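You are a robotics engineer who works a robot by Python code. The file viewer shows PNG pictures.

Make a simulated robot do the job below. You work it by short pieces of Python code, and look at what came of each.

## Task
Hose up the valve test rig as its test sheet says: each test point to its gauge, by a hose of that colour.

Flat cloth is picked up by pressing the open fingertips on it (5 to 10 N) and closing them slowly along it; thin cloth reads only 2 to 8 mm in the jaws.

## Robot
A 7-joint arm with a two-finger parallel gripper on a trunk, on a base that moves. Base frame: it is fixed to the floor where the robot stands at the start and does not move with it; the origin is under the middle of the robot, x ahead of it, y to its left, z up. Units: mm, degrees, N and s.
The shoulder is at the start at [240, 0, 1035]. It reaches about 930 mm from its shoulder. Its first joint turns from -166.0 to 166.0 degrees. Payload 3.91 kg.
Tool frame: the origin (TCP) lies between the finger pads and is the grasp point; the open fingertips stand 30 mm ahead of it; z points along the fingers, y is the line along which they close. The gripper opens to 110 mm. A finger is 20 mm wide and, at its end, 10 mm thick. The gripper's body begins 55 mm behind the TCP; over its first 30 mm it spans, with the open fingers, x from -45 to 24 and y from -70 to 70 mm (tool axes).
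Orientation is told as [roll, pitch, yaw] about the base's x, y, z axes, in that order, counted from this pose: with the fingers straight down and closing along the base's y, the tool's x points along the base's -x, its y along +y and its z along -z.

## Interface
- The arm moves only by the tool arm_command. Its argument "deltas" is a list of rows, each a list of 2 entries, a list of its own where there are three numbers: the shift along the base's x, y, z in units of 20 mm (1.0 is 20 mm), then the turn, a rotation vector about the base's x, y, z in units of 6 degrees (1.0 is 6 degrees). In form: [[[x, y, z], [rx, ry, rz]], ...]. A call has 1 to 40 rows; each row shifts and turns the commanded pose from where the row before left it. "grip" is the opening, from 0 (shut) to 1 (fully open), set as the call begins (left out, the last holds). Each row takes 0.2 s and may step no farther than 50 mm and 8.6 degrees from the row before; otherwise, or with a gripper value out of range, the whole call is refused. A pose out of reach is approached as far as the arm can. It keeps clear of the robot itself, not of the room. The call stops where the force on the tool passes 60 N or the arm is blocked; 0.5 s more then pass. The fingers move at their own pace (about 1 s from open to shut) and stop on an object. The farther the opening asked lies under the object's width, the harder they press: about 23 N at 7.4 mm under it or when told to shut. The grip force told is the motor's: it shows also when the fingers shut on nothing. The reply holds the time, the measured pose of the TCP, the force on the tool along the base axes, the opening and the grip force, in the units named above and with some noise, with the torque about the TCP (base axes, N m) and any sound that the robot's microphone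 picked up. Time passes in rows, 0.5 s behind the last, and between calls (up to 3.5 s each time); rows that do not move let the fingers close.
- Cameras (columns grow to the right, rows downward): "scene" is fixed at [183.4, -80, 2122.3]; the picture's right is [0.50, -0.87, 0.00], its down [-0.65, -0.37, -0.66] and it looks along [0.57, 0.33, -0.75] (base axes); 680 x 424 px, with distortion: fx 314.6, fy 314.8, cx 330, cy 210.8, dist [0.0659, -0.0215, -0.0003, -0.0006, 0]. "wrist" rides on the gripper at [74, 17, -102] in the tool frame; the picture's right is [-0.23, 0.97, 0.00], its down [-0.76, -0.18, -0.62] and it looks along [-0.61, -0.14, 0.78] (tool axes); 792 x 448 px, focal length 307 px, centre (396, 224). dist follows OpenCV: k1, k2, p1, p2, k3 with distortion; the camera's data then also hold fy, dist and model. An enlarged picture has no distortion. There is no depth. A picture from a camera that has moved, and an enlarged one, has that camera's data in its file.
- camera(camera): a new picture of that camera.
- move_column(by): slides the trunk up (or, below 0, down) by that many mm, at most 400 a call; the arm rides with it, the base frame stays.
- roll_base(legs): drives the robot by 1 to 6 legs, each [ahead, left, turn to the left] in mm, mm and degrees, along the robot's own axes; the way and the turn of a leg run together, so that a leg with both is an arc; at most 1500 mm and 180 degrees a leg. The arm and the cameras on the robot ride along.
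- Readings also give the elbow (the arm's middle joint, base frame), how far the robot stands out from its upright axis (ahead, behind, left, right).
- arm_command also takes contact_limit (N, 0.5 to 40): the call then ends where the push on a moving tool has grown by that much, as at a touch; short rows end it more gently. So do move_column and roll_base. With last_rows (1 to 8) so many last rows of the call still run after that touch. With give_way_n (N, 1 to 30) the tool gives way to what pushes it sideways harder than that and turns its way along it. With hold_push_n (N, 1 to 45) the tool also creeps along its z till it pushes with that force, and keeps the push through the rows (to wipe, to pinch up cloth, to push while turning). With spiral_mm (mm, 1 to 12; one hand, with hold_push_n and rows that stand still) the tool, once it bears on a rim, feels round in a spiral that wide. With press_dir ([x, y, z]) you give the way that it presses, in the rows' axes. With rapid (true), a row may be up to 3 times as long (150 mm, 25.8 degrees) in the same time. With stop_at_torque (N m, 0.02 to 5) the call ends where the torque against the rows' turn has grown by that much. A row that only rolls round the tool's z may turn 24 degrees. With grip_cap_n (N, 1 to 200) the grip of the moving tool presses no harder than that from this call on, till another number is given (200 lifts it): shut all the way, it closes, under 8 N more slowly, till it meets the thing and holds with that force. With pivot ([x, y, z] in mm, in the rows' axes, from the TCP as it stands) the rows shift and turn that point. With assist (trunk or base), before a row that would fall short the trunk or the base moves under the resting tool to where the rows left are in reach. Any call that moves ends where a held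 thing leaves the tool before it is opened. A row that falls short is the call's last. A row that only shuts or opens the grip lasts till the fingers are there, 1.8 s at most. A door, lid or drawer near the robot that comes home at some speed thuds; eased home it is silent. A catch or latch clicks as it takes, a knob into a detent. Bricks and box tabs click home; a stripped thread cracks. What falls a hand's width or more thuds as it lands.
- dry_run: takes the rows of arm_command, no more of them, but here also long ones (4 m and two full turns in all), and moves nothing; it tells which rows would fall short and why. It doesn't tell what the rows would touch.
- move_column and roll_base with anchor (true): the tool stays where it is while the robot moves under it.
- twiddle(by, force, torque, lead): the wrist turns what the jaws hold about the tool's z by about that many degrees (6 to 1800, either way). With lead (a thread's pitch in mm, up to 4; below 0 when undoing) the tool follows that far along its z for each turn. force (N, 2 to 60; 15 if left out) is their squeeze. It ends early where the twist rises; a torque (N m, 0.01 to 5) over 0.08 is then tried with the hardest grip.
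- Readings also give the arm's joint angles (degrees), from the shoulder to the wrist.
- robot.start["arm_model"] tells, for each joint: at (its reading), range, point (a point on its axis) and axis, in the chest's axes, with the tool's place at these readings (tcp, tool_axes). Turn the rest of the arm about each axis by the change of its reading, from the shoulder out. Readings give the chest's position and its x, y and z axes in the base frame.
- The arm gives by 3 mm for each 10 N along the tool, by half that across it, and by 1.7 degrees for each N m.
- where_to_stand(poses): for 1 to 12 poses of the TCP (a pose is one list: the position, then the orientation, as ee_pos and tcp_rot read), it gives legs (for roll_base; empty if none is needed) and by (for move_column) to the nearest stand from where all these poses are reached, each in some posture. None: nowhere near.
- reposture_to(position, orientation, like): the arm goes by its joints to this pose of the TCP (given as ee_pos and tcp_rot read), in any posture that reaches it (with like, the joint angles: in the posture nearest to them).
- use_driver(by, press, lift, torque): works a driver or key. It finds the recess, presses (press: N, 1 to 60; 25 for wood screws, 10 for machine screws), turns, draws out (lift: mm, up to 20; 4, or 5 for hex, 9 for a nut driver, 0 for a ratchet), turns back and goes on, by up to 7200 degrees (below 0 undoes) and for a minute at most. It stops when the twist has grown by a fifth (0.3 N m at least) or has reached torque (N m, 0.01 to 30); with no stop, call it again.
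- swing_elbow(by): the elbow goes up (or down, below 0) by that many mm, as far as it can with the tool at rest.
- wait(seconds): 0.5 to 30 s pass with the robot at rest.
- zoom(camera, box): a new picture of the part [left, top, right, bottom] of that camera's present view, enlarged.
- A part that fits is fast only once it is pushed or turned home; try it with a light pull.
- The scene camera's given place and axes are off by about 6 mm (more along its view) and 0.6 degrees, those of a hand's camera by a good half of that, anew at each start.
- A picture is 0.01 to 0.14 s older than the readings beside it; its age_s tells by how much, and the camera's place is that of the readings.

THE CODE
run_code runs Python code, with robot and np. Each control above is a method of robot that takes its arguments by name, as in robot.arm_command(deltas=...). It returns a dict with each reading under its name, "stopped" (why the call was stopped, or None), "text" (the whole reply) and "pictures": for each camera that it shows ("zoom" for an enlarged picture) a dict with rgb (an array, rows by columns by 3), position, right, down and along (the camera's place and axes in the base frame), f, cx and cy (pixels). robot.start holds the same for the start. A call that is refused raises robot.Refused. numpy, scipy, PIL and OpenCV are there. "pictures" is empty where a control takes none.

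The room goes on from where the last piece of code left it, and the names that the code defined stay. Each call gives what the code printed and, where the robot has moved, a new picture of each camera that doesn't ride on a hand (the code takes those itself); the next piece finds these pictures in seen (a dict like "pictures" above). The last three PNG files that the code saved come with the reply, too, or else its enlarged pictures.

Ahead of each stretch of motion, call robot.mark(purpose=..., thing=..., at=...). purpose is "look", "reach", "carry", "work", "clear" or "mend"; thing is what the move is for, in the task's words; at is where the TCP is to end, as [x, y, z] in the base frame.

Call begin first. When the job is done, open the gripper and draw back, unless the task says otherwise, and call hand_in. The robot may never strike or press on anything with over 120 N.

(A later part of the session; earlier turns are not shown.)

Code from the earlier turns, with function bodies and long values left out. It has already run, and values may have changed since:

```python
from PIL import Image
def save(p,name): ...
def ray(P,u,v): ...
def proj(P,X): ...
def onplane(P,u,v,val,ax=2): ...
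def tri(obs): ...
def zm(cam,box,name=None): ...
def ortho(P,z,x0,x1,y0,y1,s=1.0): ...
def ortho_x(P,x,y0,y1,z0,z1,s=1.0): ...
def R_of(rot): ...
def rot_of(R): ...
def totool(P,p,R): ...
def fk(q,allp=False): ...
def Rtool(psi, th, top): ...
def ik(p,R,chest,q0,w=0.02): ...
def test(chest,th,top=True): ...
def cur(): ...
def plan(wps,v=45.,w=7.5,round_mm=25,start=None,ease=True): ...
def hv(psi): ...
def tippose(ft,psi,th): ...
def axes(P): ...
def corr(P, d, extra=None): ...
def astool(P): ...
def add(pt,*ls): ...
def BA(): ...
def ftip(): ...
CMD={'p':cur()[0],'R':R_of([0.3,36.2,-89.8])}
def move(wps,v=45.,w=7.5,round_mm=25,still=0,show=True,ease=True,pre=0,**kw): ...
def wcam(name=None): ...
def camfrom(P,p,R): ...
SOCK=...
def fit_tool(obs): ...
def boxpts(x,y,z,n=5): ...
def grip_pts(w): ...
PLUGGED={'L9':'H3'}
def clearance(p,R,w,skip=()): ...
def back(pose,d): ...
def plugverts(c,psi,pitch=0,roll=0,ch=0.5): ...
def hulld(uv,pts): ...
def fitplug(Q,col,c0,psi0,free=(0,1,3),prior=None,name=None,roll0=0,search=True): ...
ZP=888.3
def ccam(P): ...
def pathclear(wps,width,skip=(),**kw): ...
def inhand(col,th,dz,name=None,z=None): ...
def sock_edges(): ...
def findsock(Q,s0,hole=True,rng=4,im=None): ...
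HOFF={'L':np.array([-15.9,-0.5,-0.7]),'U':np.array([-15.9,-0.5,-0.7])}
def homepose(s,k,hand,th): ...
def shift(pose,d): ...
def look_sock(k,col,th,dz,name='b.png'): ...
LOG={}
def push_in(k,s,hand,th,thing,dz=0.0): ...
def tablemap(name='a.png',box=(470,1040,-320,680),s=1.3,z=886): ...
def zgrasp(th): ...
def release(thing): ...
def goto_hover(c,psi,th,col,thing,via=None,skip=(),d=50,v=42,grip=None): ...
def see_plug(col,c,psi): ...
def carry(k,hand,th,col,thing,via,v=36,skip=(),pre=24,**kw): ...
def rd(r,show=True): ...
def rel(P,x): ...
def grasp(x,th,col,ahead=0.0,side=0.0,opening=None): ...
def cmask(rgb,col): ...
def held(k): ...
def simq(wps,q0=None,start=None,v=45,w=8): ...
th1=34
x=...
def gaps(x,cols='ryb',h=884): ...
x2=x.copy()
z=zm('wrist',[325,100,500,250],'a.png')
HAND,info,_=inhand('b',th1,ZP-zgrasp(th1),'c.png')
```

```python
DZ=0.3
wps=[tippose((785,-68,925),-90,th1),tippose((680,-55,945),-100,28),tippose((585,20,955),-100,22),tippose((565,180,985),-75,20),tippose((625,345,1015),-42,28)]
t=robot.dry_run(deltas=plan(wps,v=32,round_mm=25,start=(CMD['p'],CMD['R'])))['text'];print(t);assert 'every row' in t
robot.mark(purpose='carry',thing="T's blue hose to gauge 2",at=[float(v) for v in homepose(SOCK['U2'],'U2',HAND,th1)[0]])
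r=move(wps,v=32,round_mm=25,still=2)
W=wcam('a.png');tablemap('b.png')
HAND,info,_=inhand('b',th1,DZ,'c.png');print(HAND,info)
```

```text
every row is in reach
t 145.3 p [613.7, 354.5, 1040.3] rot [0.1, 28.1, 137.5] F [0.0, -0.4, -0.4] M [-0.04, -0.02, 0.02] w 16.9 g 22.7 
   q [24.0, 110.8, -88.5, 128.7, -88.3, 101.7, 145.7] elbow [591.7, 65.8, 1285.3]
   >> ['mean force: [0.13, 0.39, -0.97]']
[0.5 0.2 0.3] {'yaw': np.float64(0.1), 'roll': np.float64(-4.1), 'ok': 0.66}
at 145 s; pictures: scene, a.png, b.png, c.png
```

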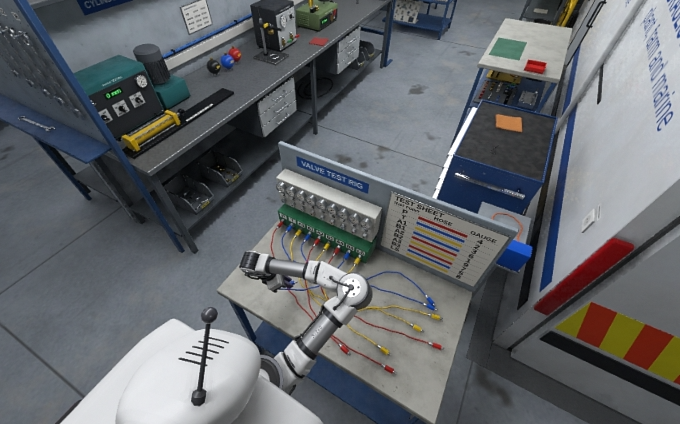

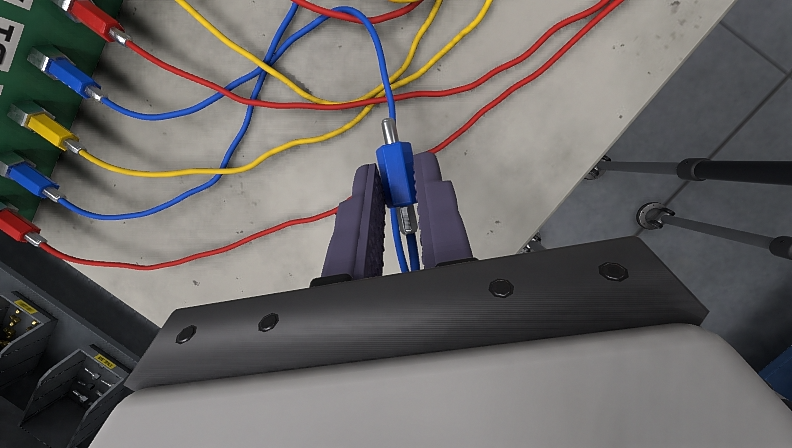

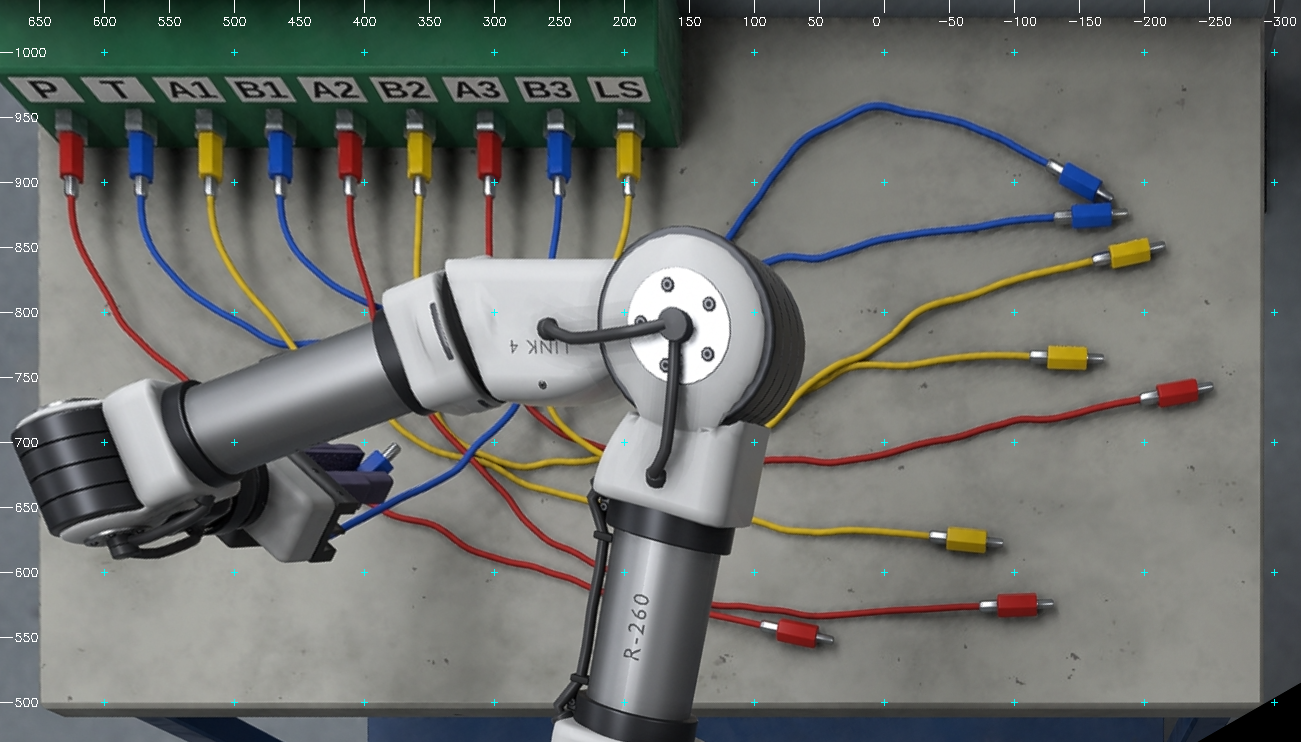

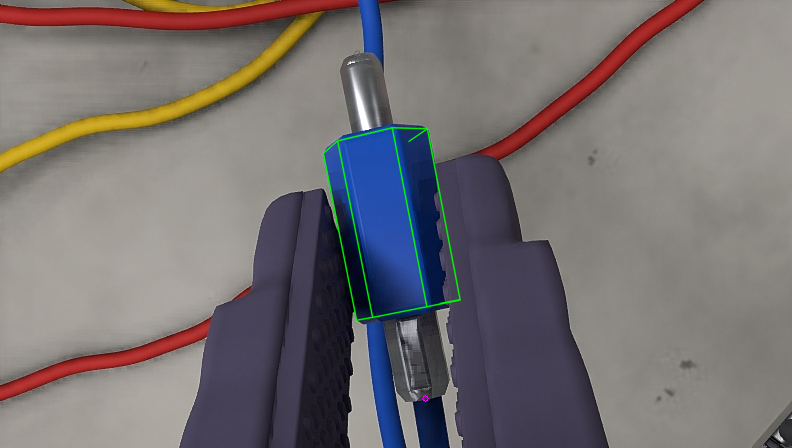

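```python
z=zm('wrist',[210,0,450,136],'a.png')
z=zm('scene',[295,255,365,305],'b.png')
```

```text
at 145 s; pictures: a.png, b.png
```

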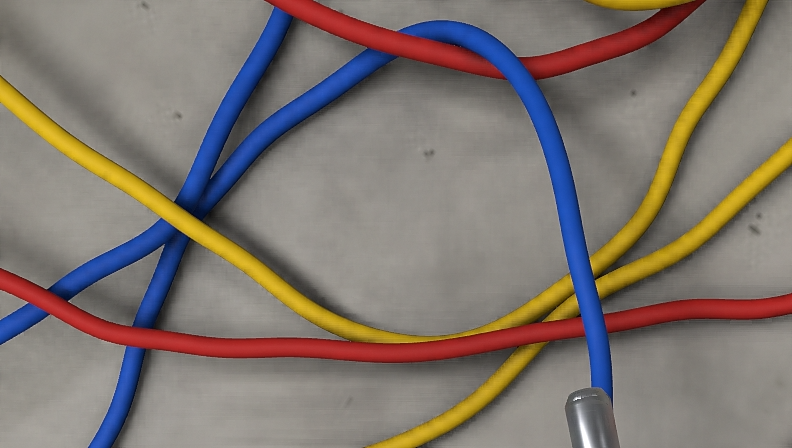

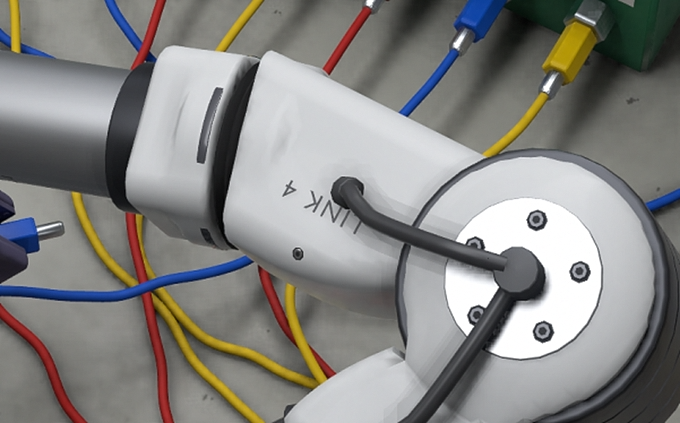

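```python
z=zm('wrist',[225,38,305,90])
im=z['rgb'].astype(float);im=np.clip((im/255)**0.75*300,0,255).astype(np.uint8)
Image.fromarray(im).resize((1584,896),Image.BICUBIC).save('a.png')
Q=ccam(zm('wrist',[210,0,450,136]))
for uv in [(0,330),(100,270),(165,232),(190,190),(230,100),(280,15),(100,440),(140,330),(175,245),(215,185),(270,125),(400,45),(450,30),(520,75)]: print(uv,onplane(Q,*uv,884))
```

```text
(0, 330) [816.1 405.2 884. ]
(100, 270) [799.5 374.3 884. ]
(165, 232) [788.9 355.2 884. ]
(190, 190) [788.5 342.1 884. ]
(230, 100) [790.8 316.9 884. ]
(280, 15) [790.1 292.3 884. ]
(100, 440) [776.5 413.8 884. ]
(140, 330) [781.9 381.2 884. ]
(175, 245) [784.9 356.4 884. ]
(215, 185) [783.3 337.  884. ]
(270, 125) [778.4 315.9 884. ]
(400, 45) [759.5 280.3 884. ]
(450, 30) [750.5 270.1 884. ]
(520, 75) [729.3 268.5 884. ]
at 145 s; pictures: a.png
```

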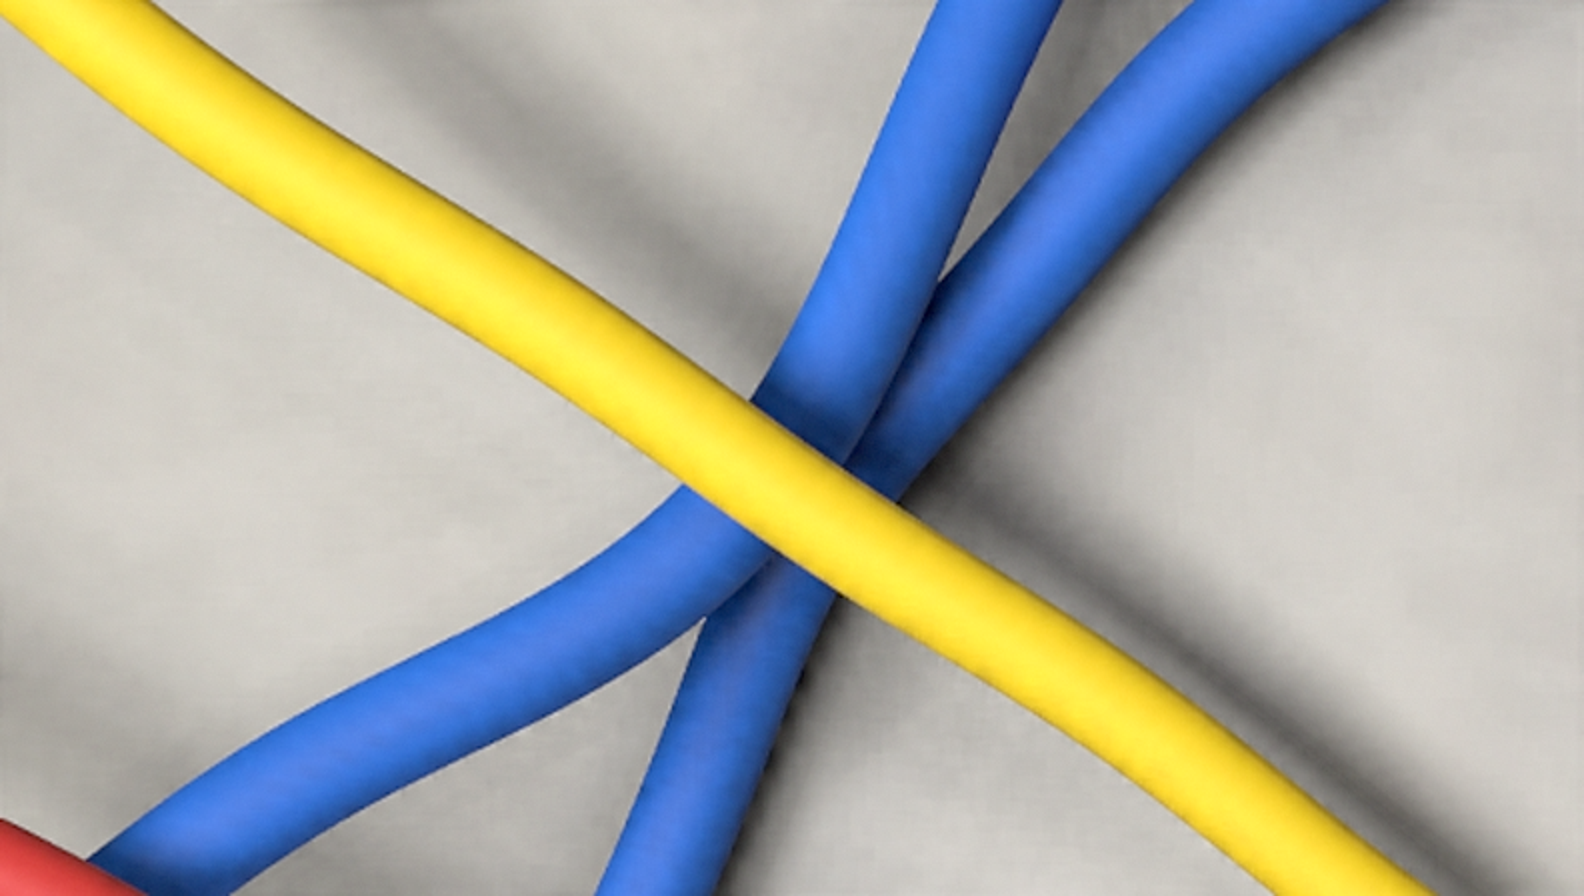

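```python
def carry(k,hand,th,col,thing,via,v=36,skip=(),pre=24,dz=None,up=14,mark=True,**kw):
    dz=ZP-zgrasp(th) if dz is None else dz
    hp=homepose(SOCK[k]+[-0.7,0.1,0],k,hand,th)
    wps=via+[shift(hp,(-pre-28,0,up)),shift(hp,(-pre,0,0))]
    pc=pathclear(wps,17,skip=skip,v=v,round_mm=20);print(pc);assert pc[1][0]>3
    dr=robot.dry_run(deltas=plan(wps,v=v,round_mm=20,start=(CMD['p'],CMD['R'])))['text']
    if 'every row is in reach' not in dr: print(dr);raise SystemError
    if mark: robot.mark(purpose='carry',thing=thing,at=[float(x) for x in hp[0]])
    r=move(wps,v=v,round_mm=20,still=2,**kw)
    W=wcam('a.png');o=look_sock(k,col,th,dz); zm('scene',[225,170,475,375],'c.png')
    return o
print(clearance(*shift(homepose(SOCK['U2'],'U2',HAND,th1),(3,0,0)),17))
s,HAND=carry('U2',HAND,th1,'b',"T's blue hose to gauge 2",[tippose((725,470,1058),-15,th1)],v=26,pre=32,dz=DZ,up=6,mark=False)
```

```text
[(4.6, 'tipL', 'U2'), (4.6, 'tipR', 'U2'), (15.9, 'fL', 'gauges'), (15.9, 'fR', 'gauges')]
(15, (40.3, 'tipL', 'U2'), 14)
t 148.8 p [875.3, 550.8, 1068.9] rot [0.3, 33.9, 179.8] F [0.0, -0.4, -0.4] M [0.0, -0.03, 0.03] w 16.9 g 23.0 
   q [-2.3, 104.7, -97.3, 71.0, -106.6, 78.7, 76.2] elbow [617.2, 221.1, 1242.9]
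   >> ['mean force: [0.37, -0.15, -0.96]']
hand [ 0.61 -0.09  0.3 ] {'yaw': np.float64(1.1), 'roll': np.float64(5.0), 'ok': 0.7} socket [ 941.5   552.95 1046.6 ] 0.246 vs model [0.15 0.75 0.  ] meas-cmd [-0.68 -1.21 -1.57]
at 149 s; pictures: scene, a.png, b.png, c.png
```

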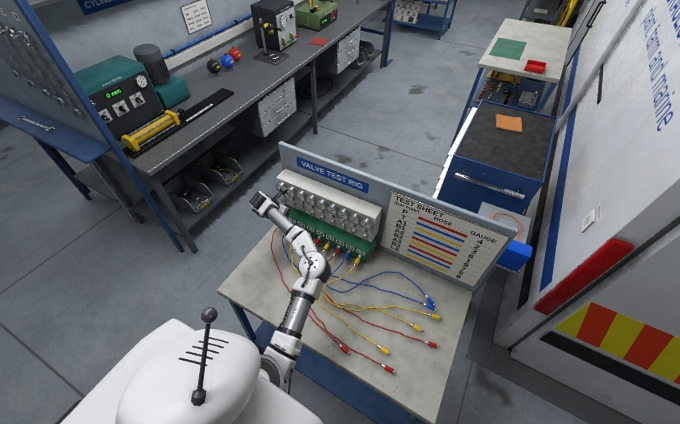

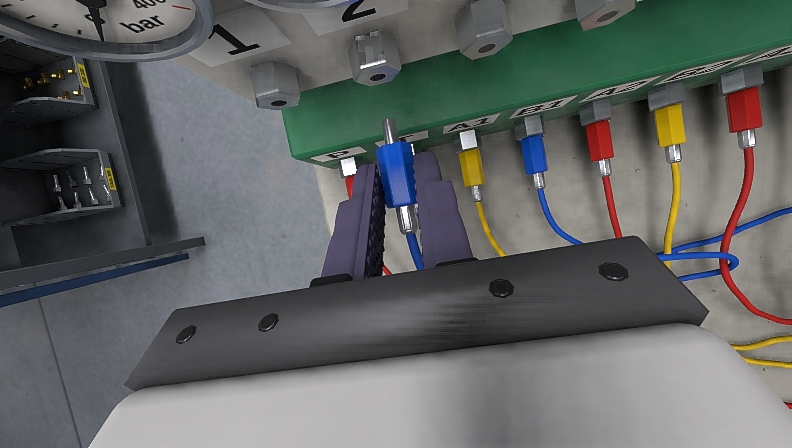

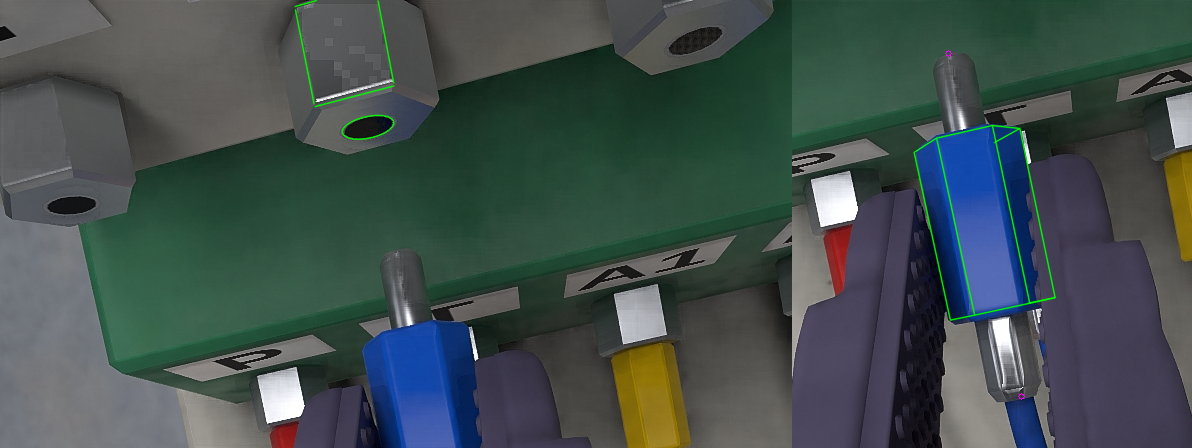

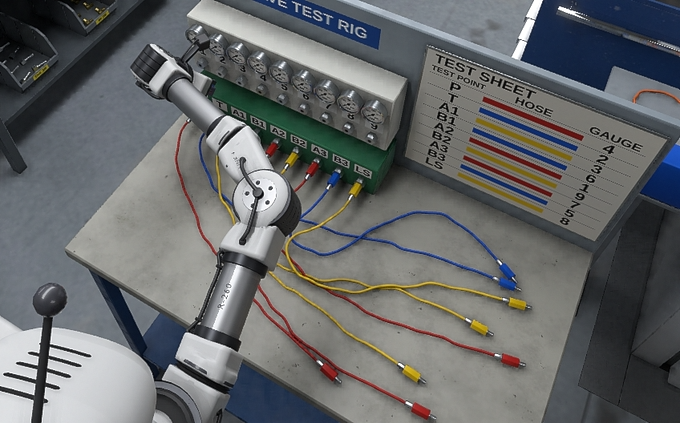

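```python
z=zm('wrist',[255,35,519,184])
def depth_from(Q,uvs,z0):
    P=[onplane(Q,*uv,z0) for uv in uvs];sp=np.linalg.norm(P[0]-P[-1])/(len(P)-1)
    return Q['position'][2]-(Q['position'][2]-z0)*52/sp,sp,P
print('upper',depth_from(ccam(z),[(71,204.5),(368,127),(696,41)],1046.6))
hpT=shift(homepose(SOCK['L2']+[-0.7,0.1,0],'L2',np.array([-0.1,0.1,1.5])-[0,0,0],32),(-24,0,0))
print('lower',depth_from(camfrom(z,*hpT),[(78,256),(378,180),(709,96)],923.3))
for k in('U1','U2','U3'): print(k,findsock(ccam(z),SOCK[k]))
```

```text
upper (np.float64(1047.0933004692401), np.float64(52.16878918174879), [array([ 941.3,  605. , 1046.6]), array([ 941.5,  552.9, 1046.6]), array([ 941.8,  500.6, 1046.6])])
lower (np.float64(923.0352284543497), np.float64(51.90934764135054), [array([911. , 604.6, 923.3]), array([911.3, 552.7, 923.3]), array([911.6, 500.8, 923.3])])
U1 (array([ 941.1,  605. , 1046.6]), np.float64(0.243))
U2 (array([ 941.5,  553. , 1046.6]), np.float64(0.247))
U3 (array([ 941.9,  500.9, 1046.6]), np.float64(0.155))
at 149 s; pictures: 305_zoom.png
```

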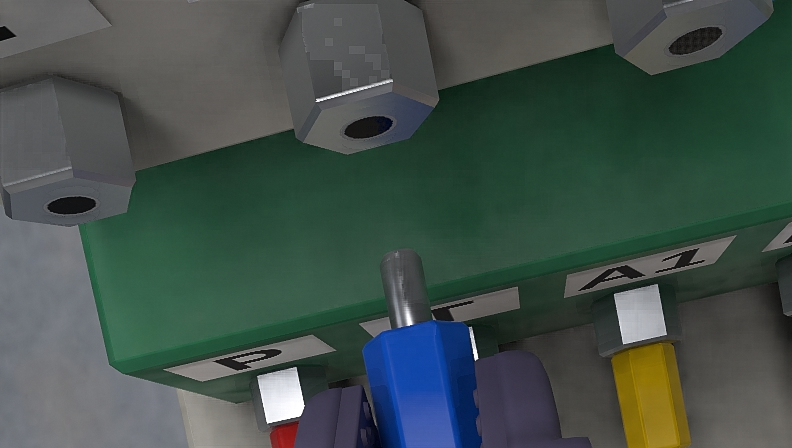

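```python
def push_in(k,s,hand,th,thing,dz=0.0):
    hp=shift(homepose(s,k,hand,th),(0,0,dz))
    robot.mark(purpose='work',thing=thing,at=[float(v) for v in hp[0]])
    r=move([shift(hp,(-17,0,0)),shift(hp,(3.6,0,0))],v=4,round_mm=0,ease=False,contact_limit=14)
    F=np.array(r['force']);d=CMD['p']-hp[0];print('   cmd-home',d,'meas-home',cur()[0]-hp[0])
    if 'snap' not in r['text']: print('NO SNAP');return False
    neutral=d[0]+F[0]/2.4
    robot.mark(purpose='work',thing=thing+', light pull to check',at=[float(v) for v in hp[0]])
    r=move([shift(hp,(neutral-1.9,0,0))],v=3,ease=False,still=2)
    LOG[k]=dict(s=s,hand=hand,th=th,neutral=neutral,F=r.get('mean force',r['force']),hp=hp)
    print('   neutral',round(neutral,1))
    return True
ok=push_in('U2',s,HAND,th1,"T's blue hose plug into gauge 2",dz=0.3)
W=wcam('b.png');z=zm('wrist',[270,60,534,240],'c.png')
print(ok,held('U2'))
tablemap('a.png')
```

```text
t 151.6 p [909.3, 552.1, 1069.3] rot [0.5, 33.7, 179.9] F [-9.3, -5.2, -0.2] M [-0.08, 0.04, -0.03] w 16.9 g 22.7 
   q [-5.5, 103.2, -97.8, 61.2, -106.1, 76.9, 69.6] elbow [618.0, 239.4, 1231.9]
   >> ['heard: snap']
   cmd-home [3.6 0.  0. ] meas-home [ 0.6 -0.8 -1.5]
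t 152.4 p [909.2, 551.9, 1069.1] rot [0.4, 34.0, -180.0] F [6.7, -0.4, 0.9] M [-0.07, 0.02, 0.15] w 16.9 g 22.9 
   q [-5.0, 103.4, -97.8, 62.1, -106.5, 76.8, 70.1] elbow [617.5, 234.7, 1233.1]
   >> ['mean force: [5.96, -0.19, 1.05]']
   neutral -0.3
True True
at 152 s; pictures: scene, b.png, c.png, a.png
```

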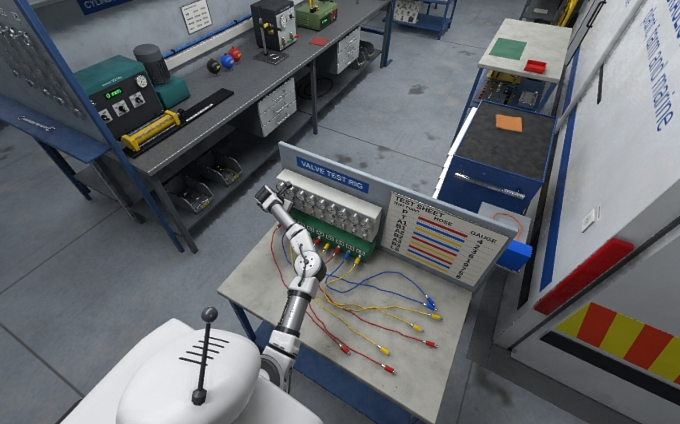

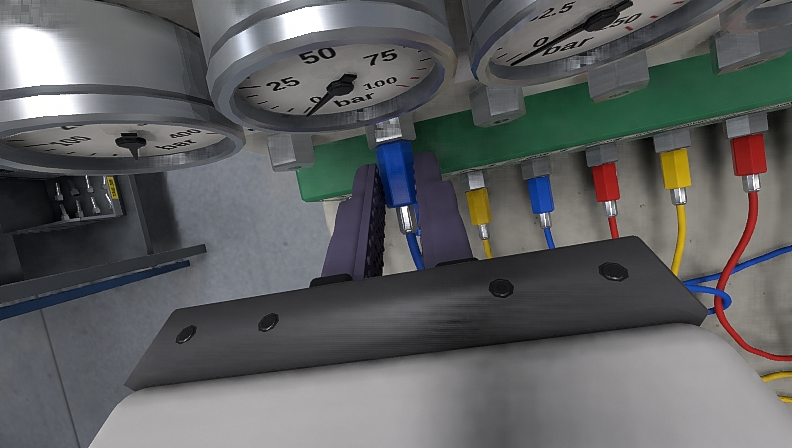

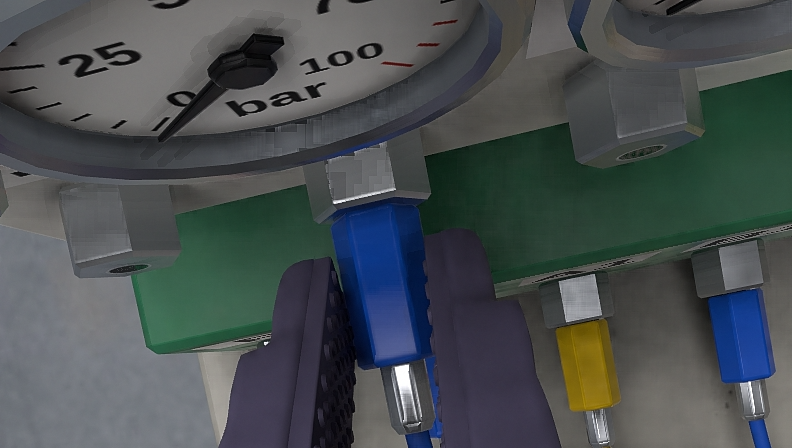

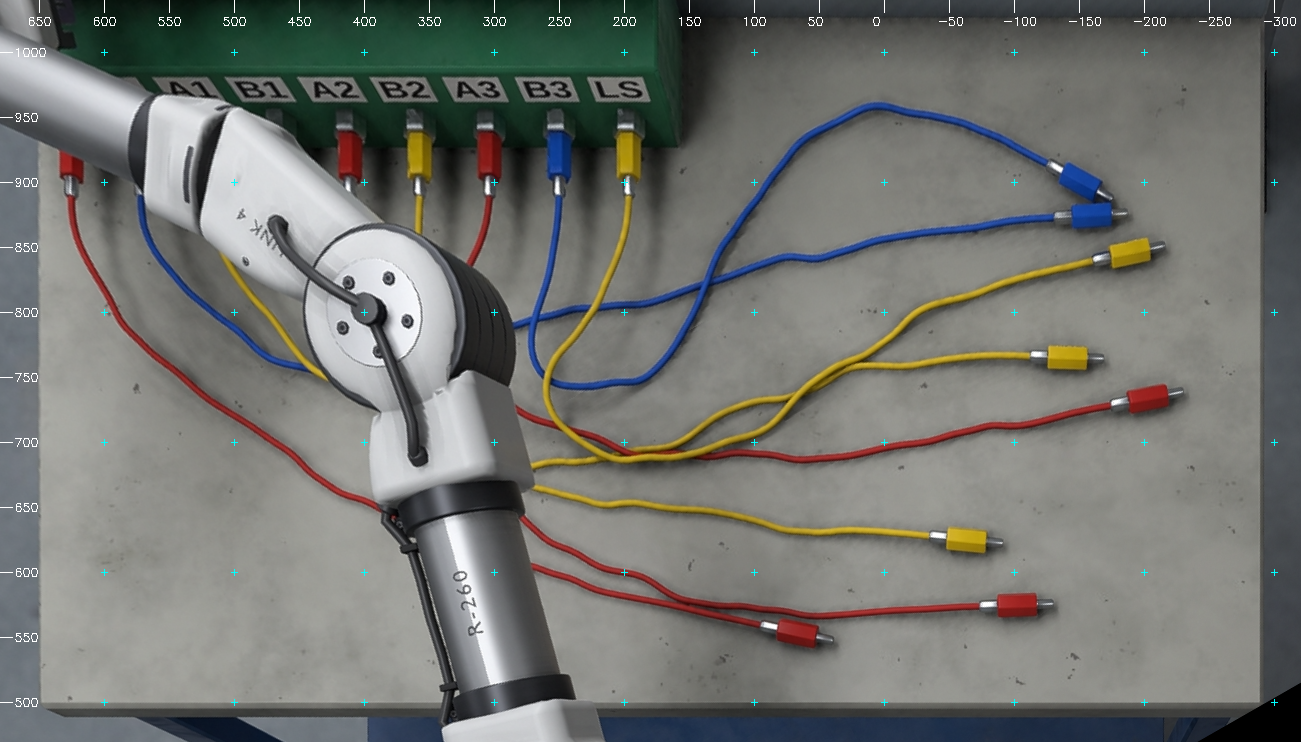

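```python
PLUGGED['U2']='H4'
HOFF['U']=np.array([-15.4,-0.1,-0.4])
release("blue hose plug in gauge 2")
th1=31
x=goto_hover((575,-102),-90,th1,'r',"free plug of A2's red hose",via=[tippose((730,260,1090),-45,th1)],skip=('plugU2',),v=46)
gaps(x)
tablemap('c.png',box=(560,1060,60,660),s=1.8)
```

```text
>> ['mean force: [0.55, -0.69, 0.28]']
(19, (20.0, 'tipL', 'gauges'), 0)
t 157.8 p [574.4, -61.9, 953.5] rot [0.1, 30.8, 90.1] F [0.3, 0.7, -0.1] M [-0.01, -0.04, -0.02] w 33.7 g 0.1 
   q [89.2, 103.3, -100.4, 136.8, -109.0, 96.2, 138.0] elbow [311.9, -179.1, 1231.7]
plug [ 578.02 -105.9   888.3   -87.32    0.      0.  ] 0.7790973871733967
nearest on left / right {'r': (None, None), 'y': (None, None), 'b': (None, None)}
at 158 s; pictures: scene, a.png, b.png, c.png
```

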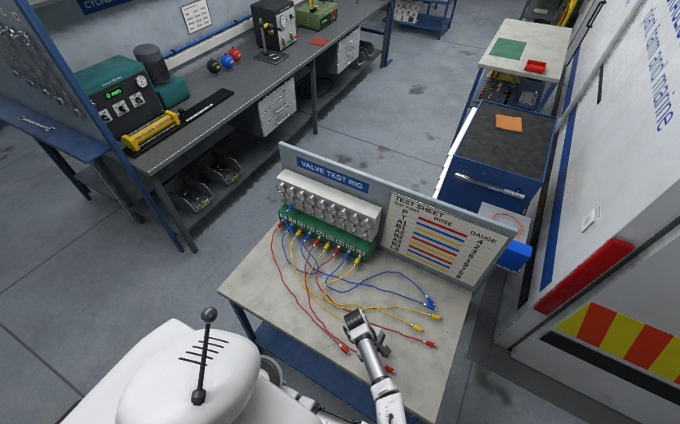

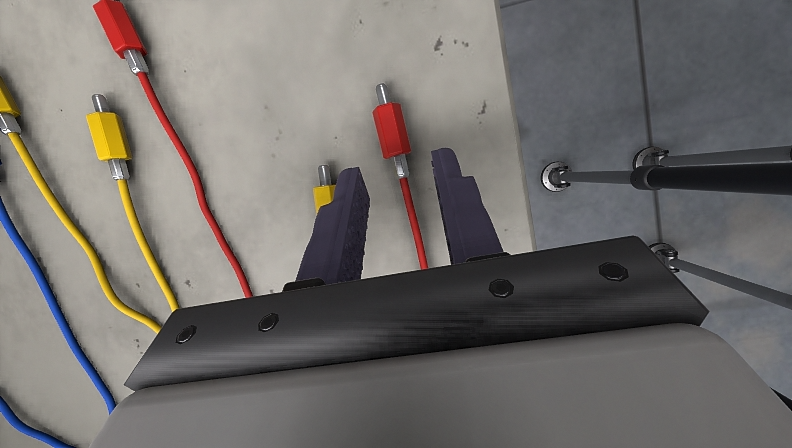

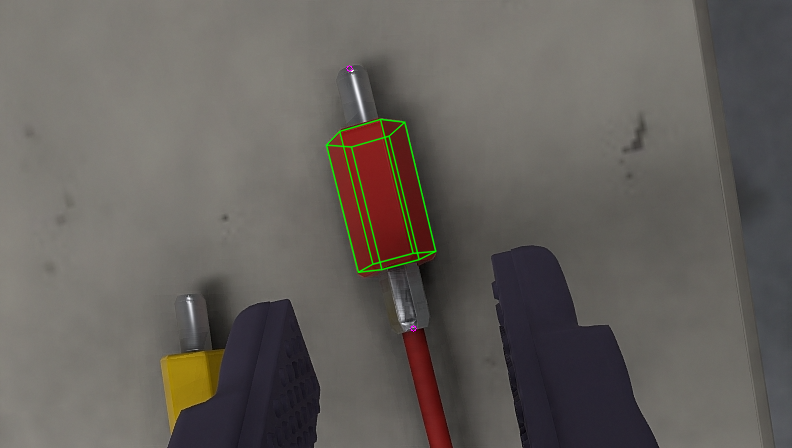

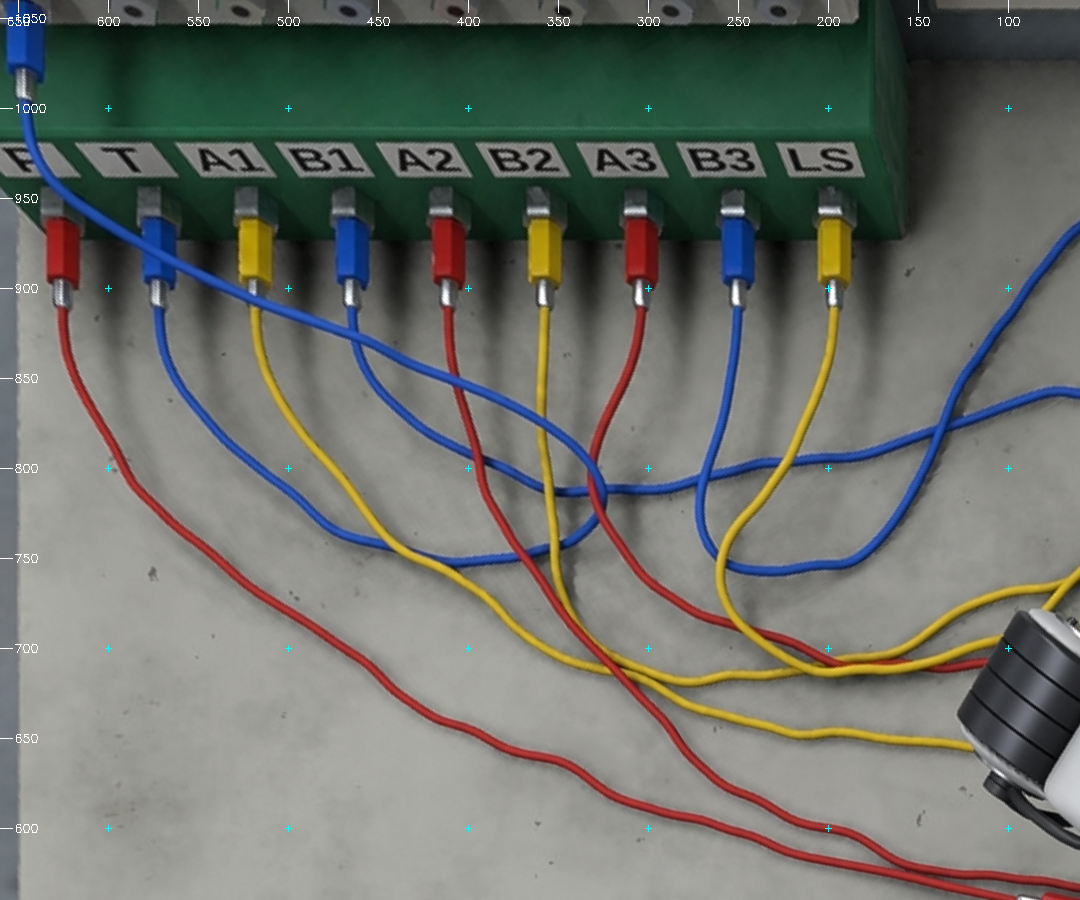

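```python
HAND=grasp(x,th1,'r')
if HAND is not None:
    s,HAND=carry('U1',HAND,th1,'r',"A2's red hose to gauge 1",[tippose((605,-75,960),-85,th1),tippose((680,150,1075),-62,th1),tippose((745,420,1105),-25,th1),tippose((800,590,1085),-4,th1)],v=38,pre=28,up=10)
```

```text
down F [ 0.1 -0.1 -0.2] meas-cmd [-0.5  0.3 -2.3] w 33.7
   >> ['mean force: [0.07, -0.14, -0.01]']
width 16.9 F [0.6, 0.8, 0.0]
hand [-0.4  0.1  1.6] {'yaw': np.float64(0.1), 'roll': np.float64(3.2), 'ok': 0.63}
(26, (24.0, 'tipR', 'plugU2'), 24)
t 166.1 p [881.8, 602.8, 1067.9] rot [0.4, 31.0, -179.7] F [-0.6, 0.0, -0.2] M [0.02, 0.01, -0.01] w 16.9 g 22.7 
   q [-13.4, 102.6, -97.8, 54.5, -104.2, 79.8, 69.4] elbow [608.3, 288.7, 1226.5]
   >> ['mean force: [0.0, -0.23, -0.33]']
hand [-0.46  0.23  1.65] {'yaw': np.float64(-0.5), 'roll': np.float64(1.3), 'ok': 0.63} socket [ 941.9   603.85 1046.6 ] 0.293 vs model [ 0.8  -0.35  0.  ] meas-cmd [-0.13 -1.26 -2.37]
at 166 s; pictures: scene, a.png, b.png, c.png
```

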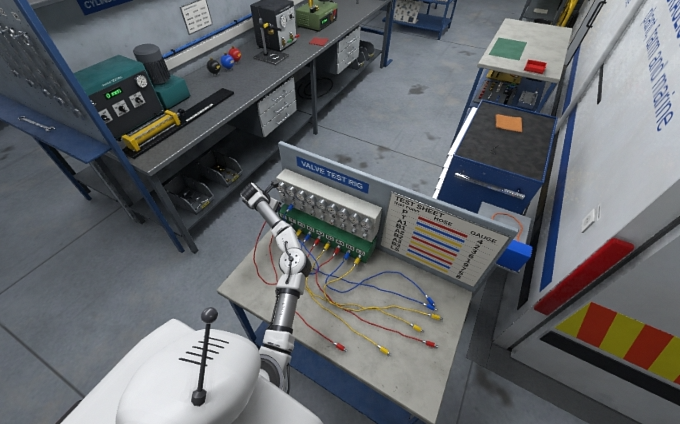

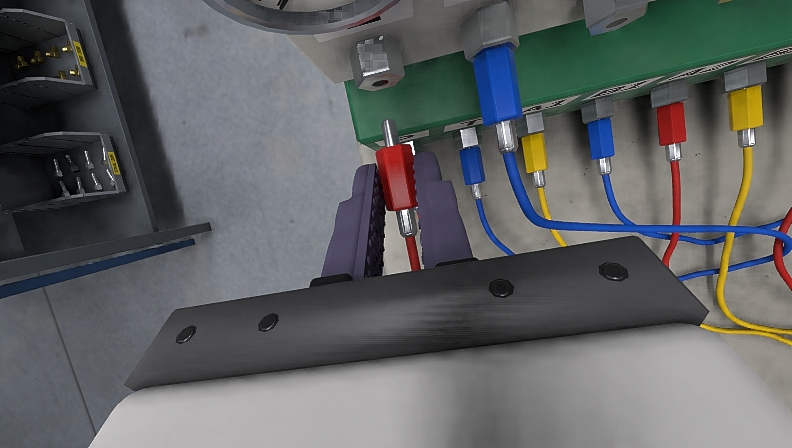

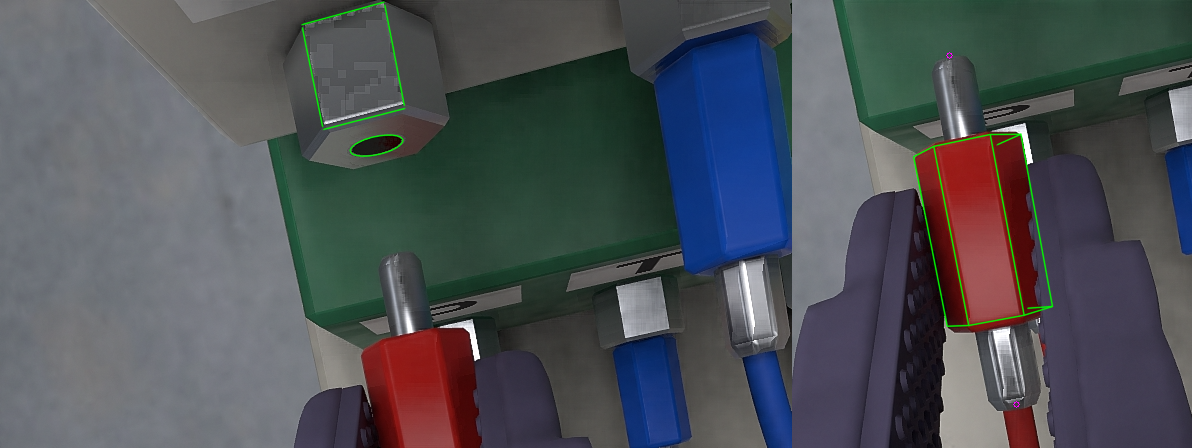

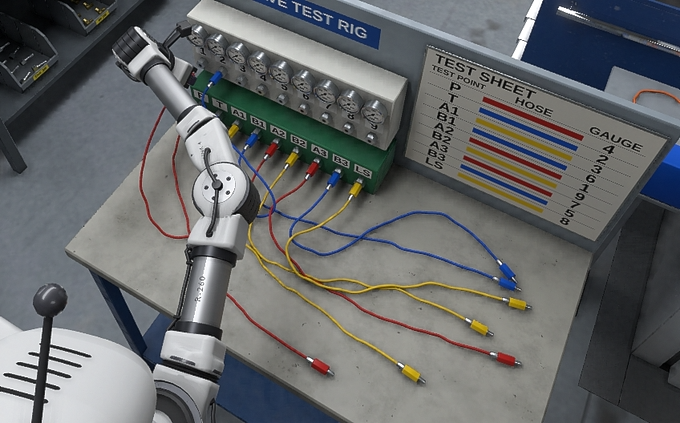

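```python
print(clearance(*shift(homepose(s,'U1',HAND,th1),(3,0,0)),17,skip=('U1',)))
ok=push_in('U1',s,HAND,th1,"A2's red hose plug into gauge 1")
z=zm('wrist',[270,60,534,240],'c.png')
print(ok,held('U1'))
tablemap('a.png')
```

```text
[(13.8, 'fL', 'gauges'), (13.8, 'fR', 'gauges'), (14.4, 'tipL', 'gauges'), (14.4, 'tipR', 'gauges')]
t 168.4 p [912.4, 604.0, 1068.2] rot [0.3, 30.7, -179.6] F [-9.8, -3.8, -4.3] M [0.0, 0.13, 0.11] w 16.9 g 23.1 
   q [-17.4, 101.1, -97.8, 43.0, -103.7, 77.8, 62.0] elbow [598.8, 309.8, 1219.1]
   >> ['heard: snap']
   cmd-home [3.6 0.  0. ] meas-home [ 0.9  0.5 -2.1]
t 169.2 p [912.3, 603.9, 1068.0] rot [0.2, 31.1, -179.8] F [5.6, 2.7, -1.2] M [-0.02, 0.1, 0.17] w 16.9 g 23.0 
   q [-16.8, 101.3, -97.9, 44.4, -104.0, 77.7, 62.9] elbow [599.4, 305.9, 1221.1]
   >> ['mean force: [5.61, 2.0, -1.08]']
   neutral -0.5
True True
at 169 s; pictures: scene, c.png, a.png
```

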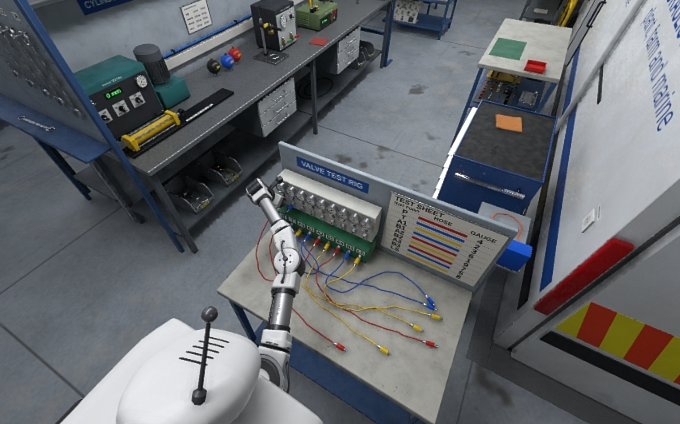

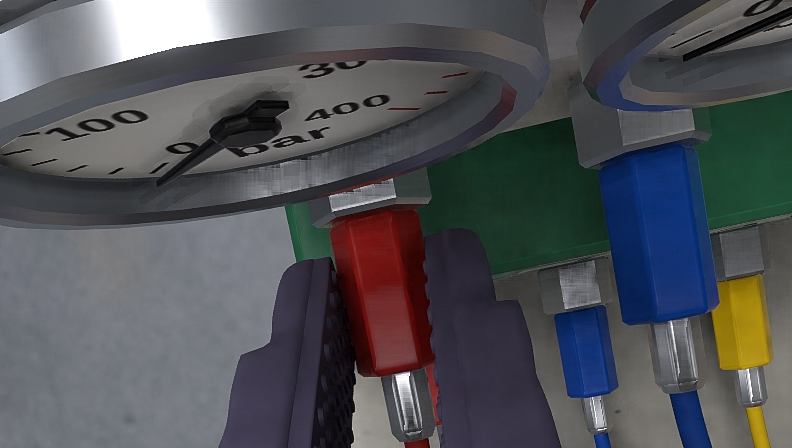

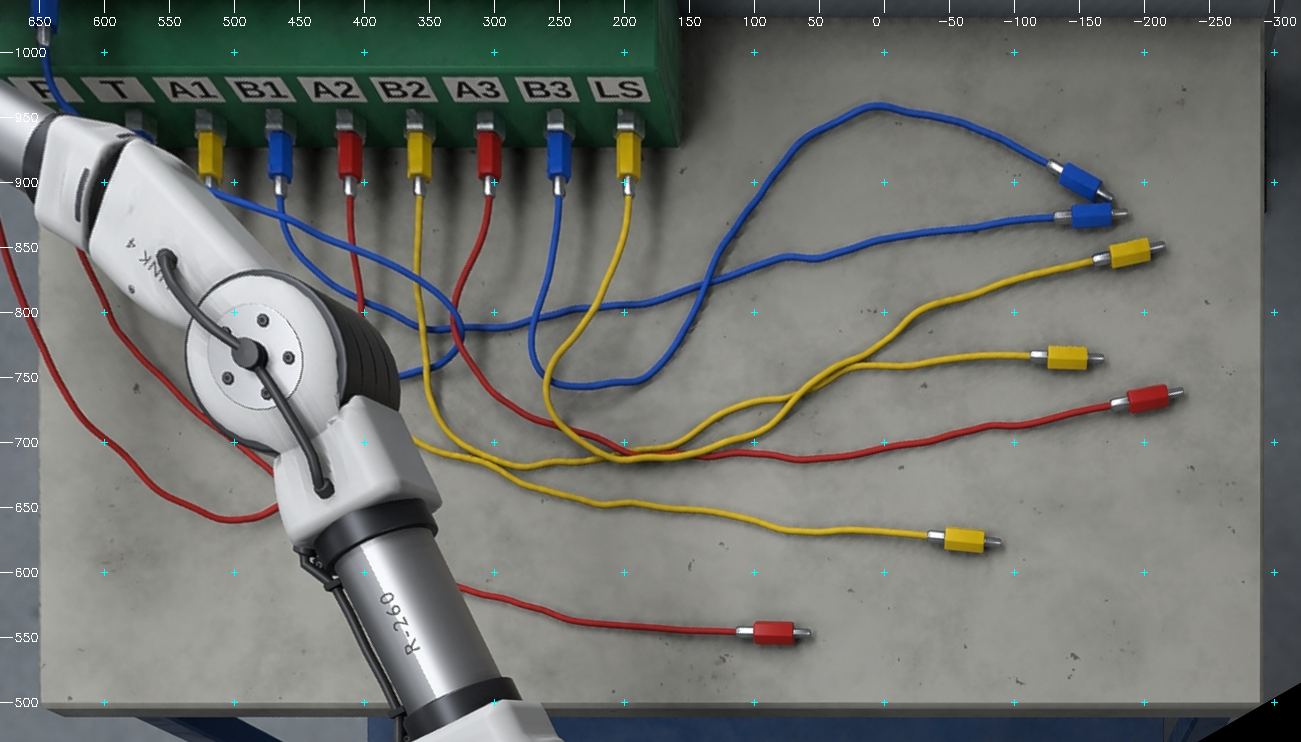

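```python
PLUGGED['U1']='H8'
HOFF['U']=np.array([-15.6,0.0,-0.6])
th1=29
g=tippose((553,84,zgrasp(th1)),-88,th1)
simq([tippose((700,350,1090),-40,th1),back(g,50),g])
print(clearance(*shift(homepose(SOCK['U4'],'U4',np.array([0,0,1.9]),th1),(3,0,0)),34,skip=('U4',)))
release("red hose plug in gauge 1")
x=goto_hover((553,84),-88,th1,'r',"free plug of P's red hose",via=[tippose((720,370,1100),-40,th1)],skip=('plugU1',),v=46)
tablemap('c.png',box=(540,1060,60,700),s=1.8)
```

```text
[ 25. 114. -82. 115. -88. 105. 128.] 0.0 elbow [ 583.   63. 1302.]
[  60.  107. -100.  145.  -92.   99.  172.] 0.0 elbow [ 472. -111. 1256.]
[  63.  102. -107.  145. -103.   99.  169.] 0.0 elbow [ 460. -130. 1217.]
[(13.0, 'tipL', 'U3'), (13.2, 'tipR', 'U5'), (13.3, 'fL', 'gauges'), (13.3, 'fR', 'gauges')]
   >> ['mean force: [-0.34, 0.11, -0.02]']
(17, (15.2, 'tipR', 'plugU2'), 0)
t 174.7 p [550.0, 122.3, 954.6] rot [-0.2, 29.0, 91.7] F [0.4, -0.3, 0.4] M [-0.01, 0.04, -0.02] w 33.8 g 0.0 
   q [60.1, 108.6, -100.4, 145.4, -91.9, 97.6, 171.9] elbow [469.7, -110.6, 1262.0]
plug [556.12  82.23 888.3  -90.86   0.     0.  ] 0.8018867924528302
at 175 s; pictures: scene, a.png, b.png, c.png
```

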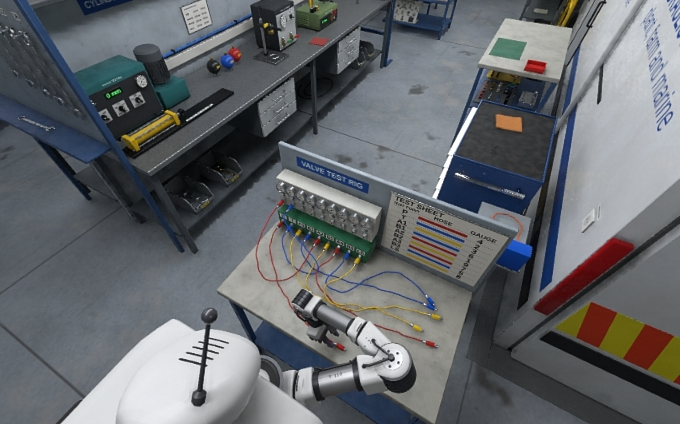

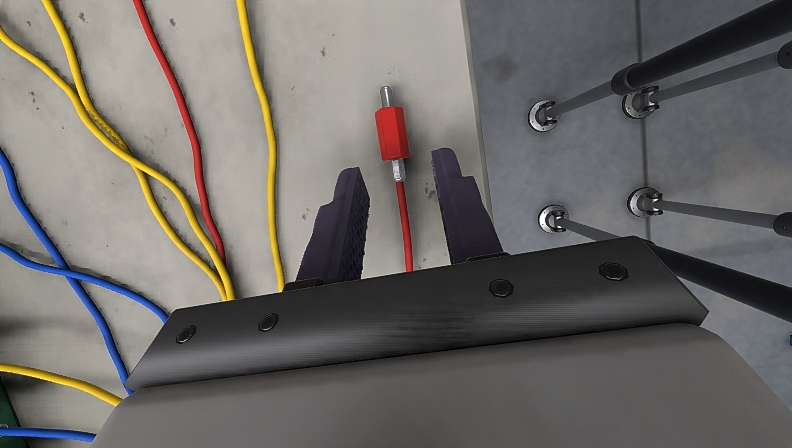

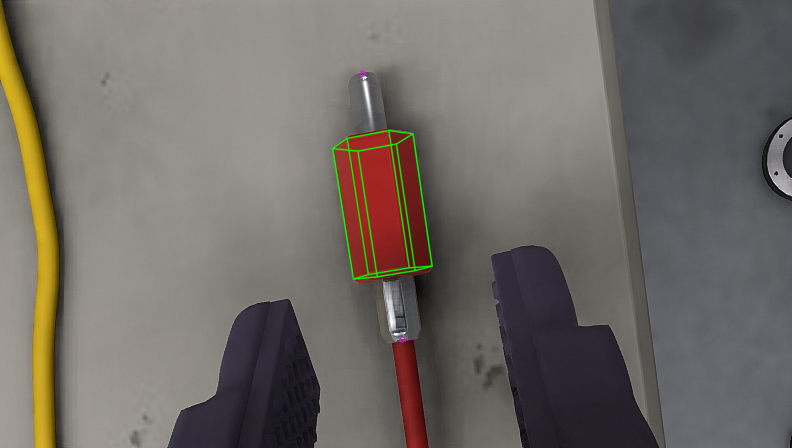

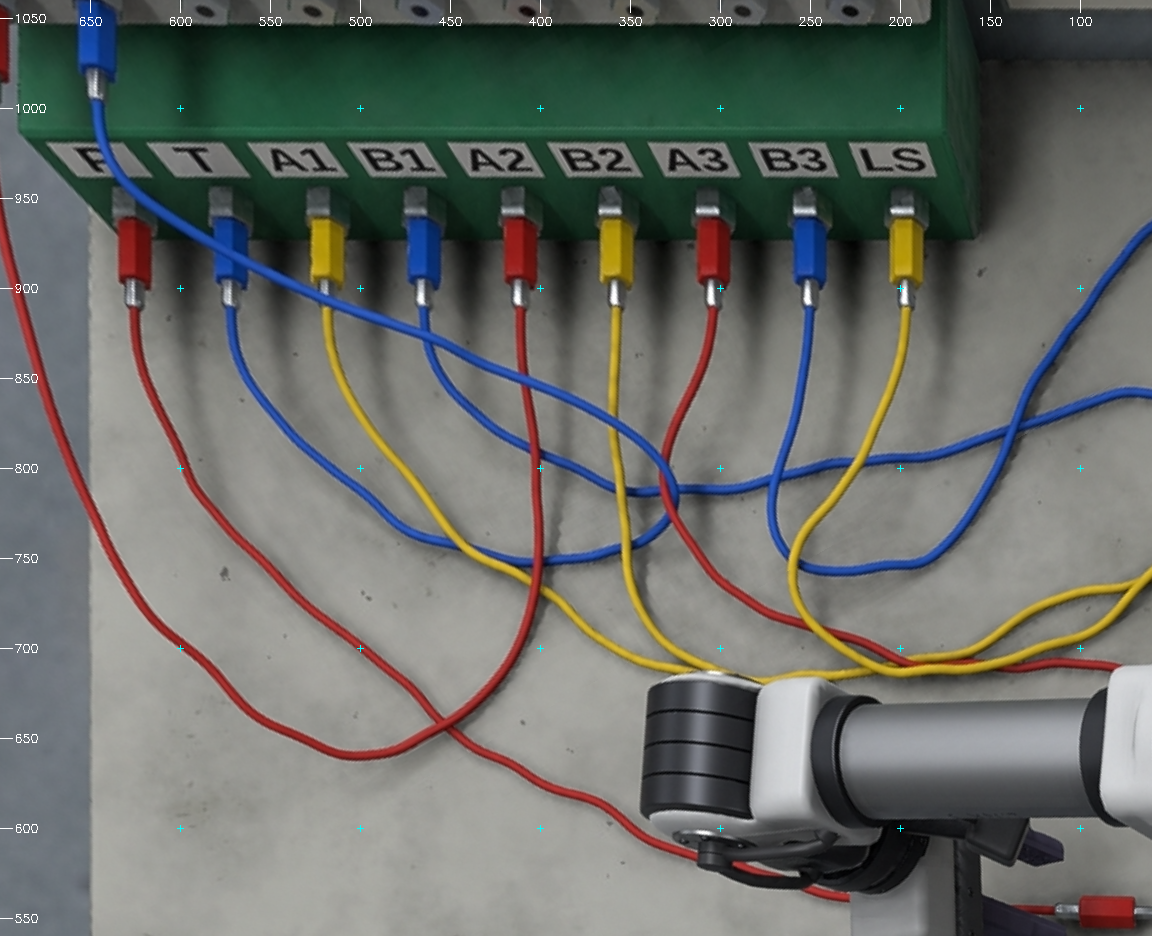

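```python
x2=x.copy();x2[3]=-86
g=tippose((x[0],x[1],zgrasp(th1)),-86,th1)
t=robot.dry_run(deltas=plan([back(g,14),g],v=14,round_mm=3,start=(CMD['p'],CMD['R'])))['text'];print(t);assert 'every row' in t
HAND=grasp(x2,th1,'r')
if HAND is not None:
    s,HAND=carry('U4',HAND,th1,'r',"P's red hose to gauge 4",[tippose((590,90,955),-74,th1),tippose((700,240,1055),-38,th1),tippose((790,400,1075),-8,th1)],v=38,pre=30,up=10)
```

```text
every row is in reach
down F [-0.1  1.   0.1] meas-cmd [-0.  -0.8 -1.8] w 33.8
   >> ['mean force: [-0.68, 0.44, 2.48]']
width 16.6 F [-0.2, 0.8, 4.0]
hand [ 1.6 -0.   2. ] {'yaw': np.float64(0.0), 'roll': np.float64(4.9), 'ok': 0.65}
(17, (39.1, 'tipL', 'U4'), 16)
t 181.1 p [879.5, 447.7, 1068.0] rot [0.0, 29.2, 179.8] F [0.6, -0.7, -0.8] M [0.02, -0.04, 0.05] w 16.6 g 22.6 
   q [13.3, 104.6, -92.8, 82.5, -102.7, 79.3, 71.8] elbow [618.2, 123.7, 1246.8]
   >> ['mean force: [0.56, 0.08, -0.2]']
hand [1.42 0.31 1.95] {'yaw': np.float64(-1.4), 'roll': np.float64(4.0), 'ok': 0.63} socket [ 941.5   447.75 1046.6 ] 0.222 vs model [-0.35 -0.45  0.  ] meas-cmd [ 0.05 -0.63 -2.29]
at 181 s; pictures: scene, a.png, b.png, c.png
```

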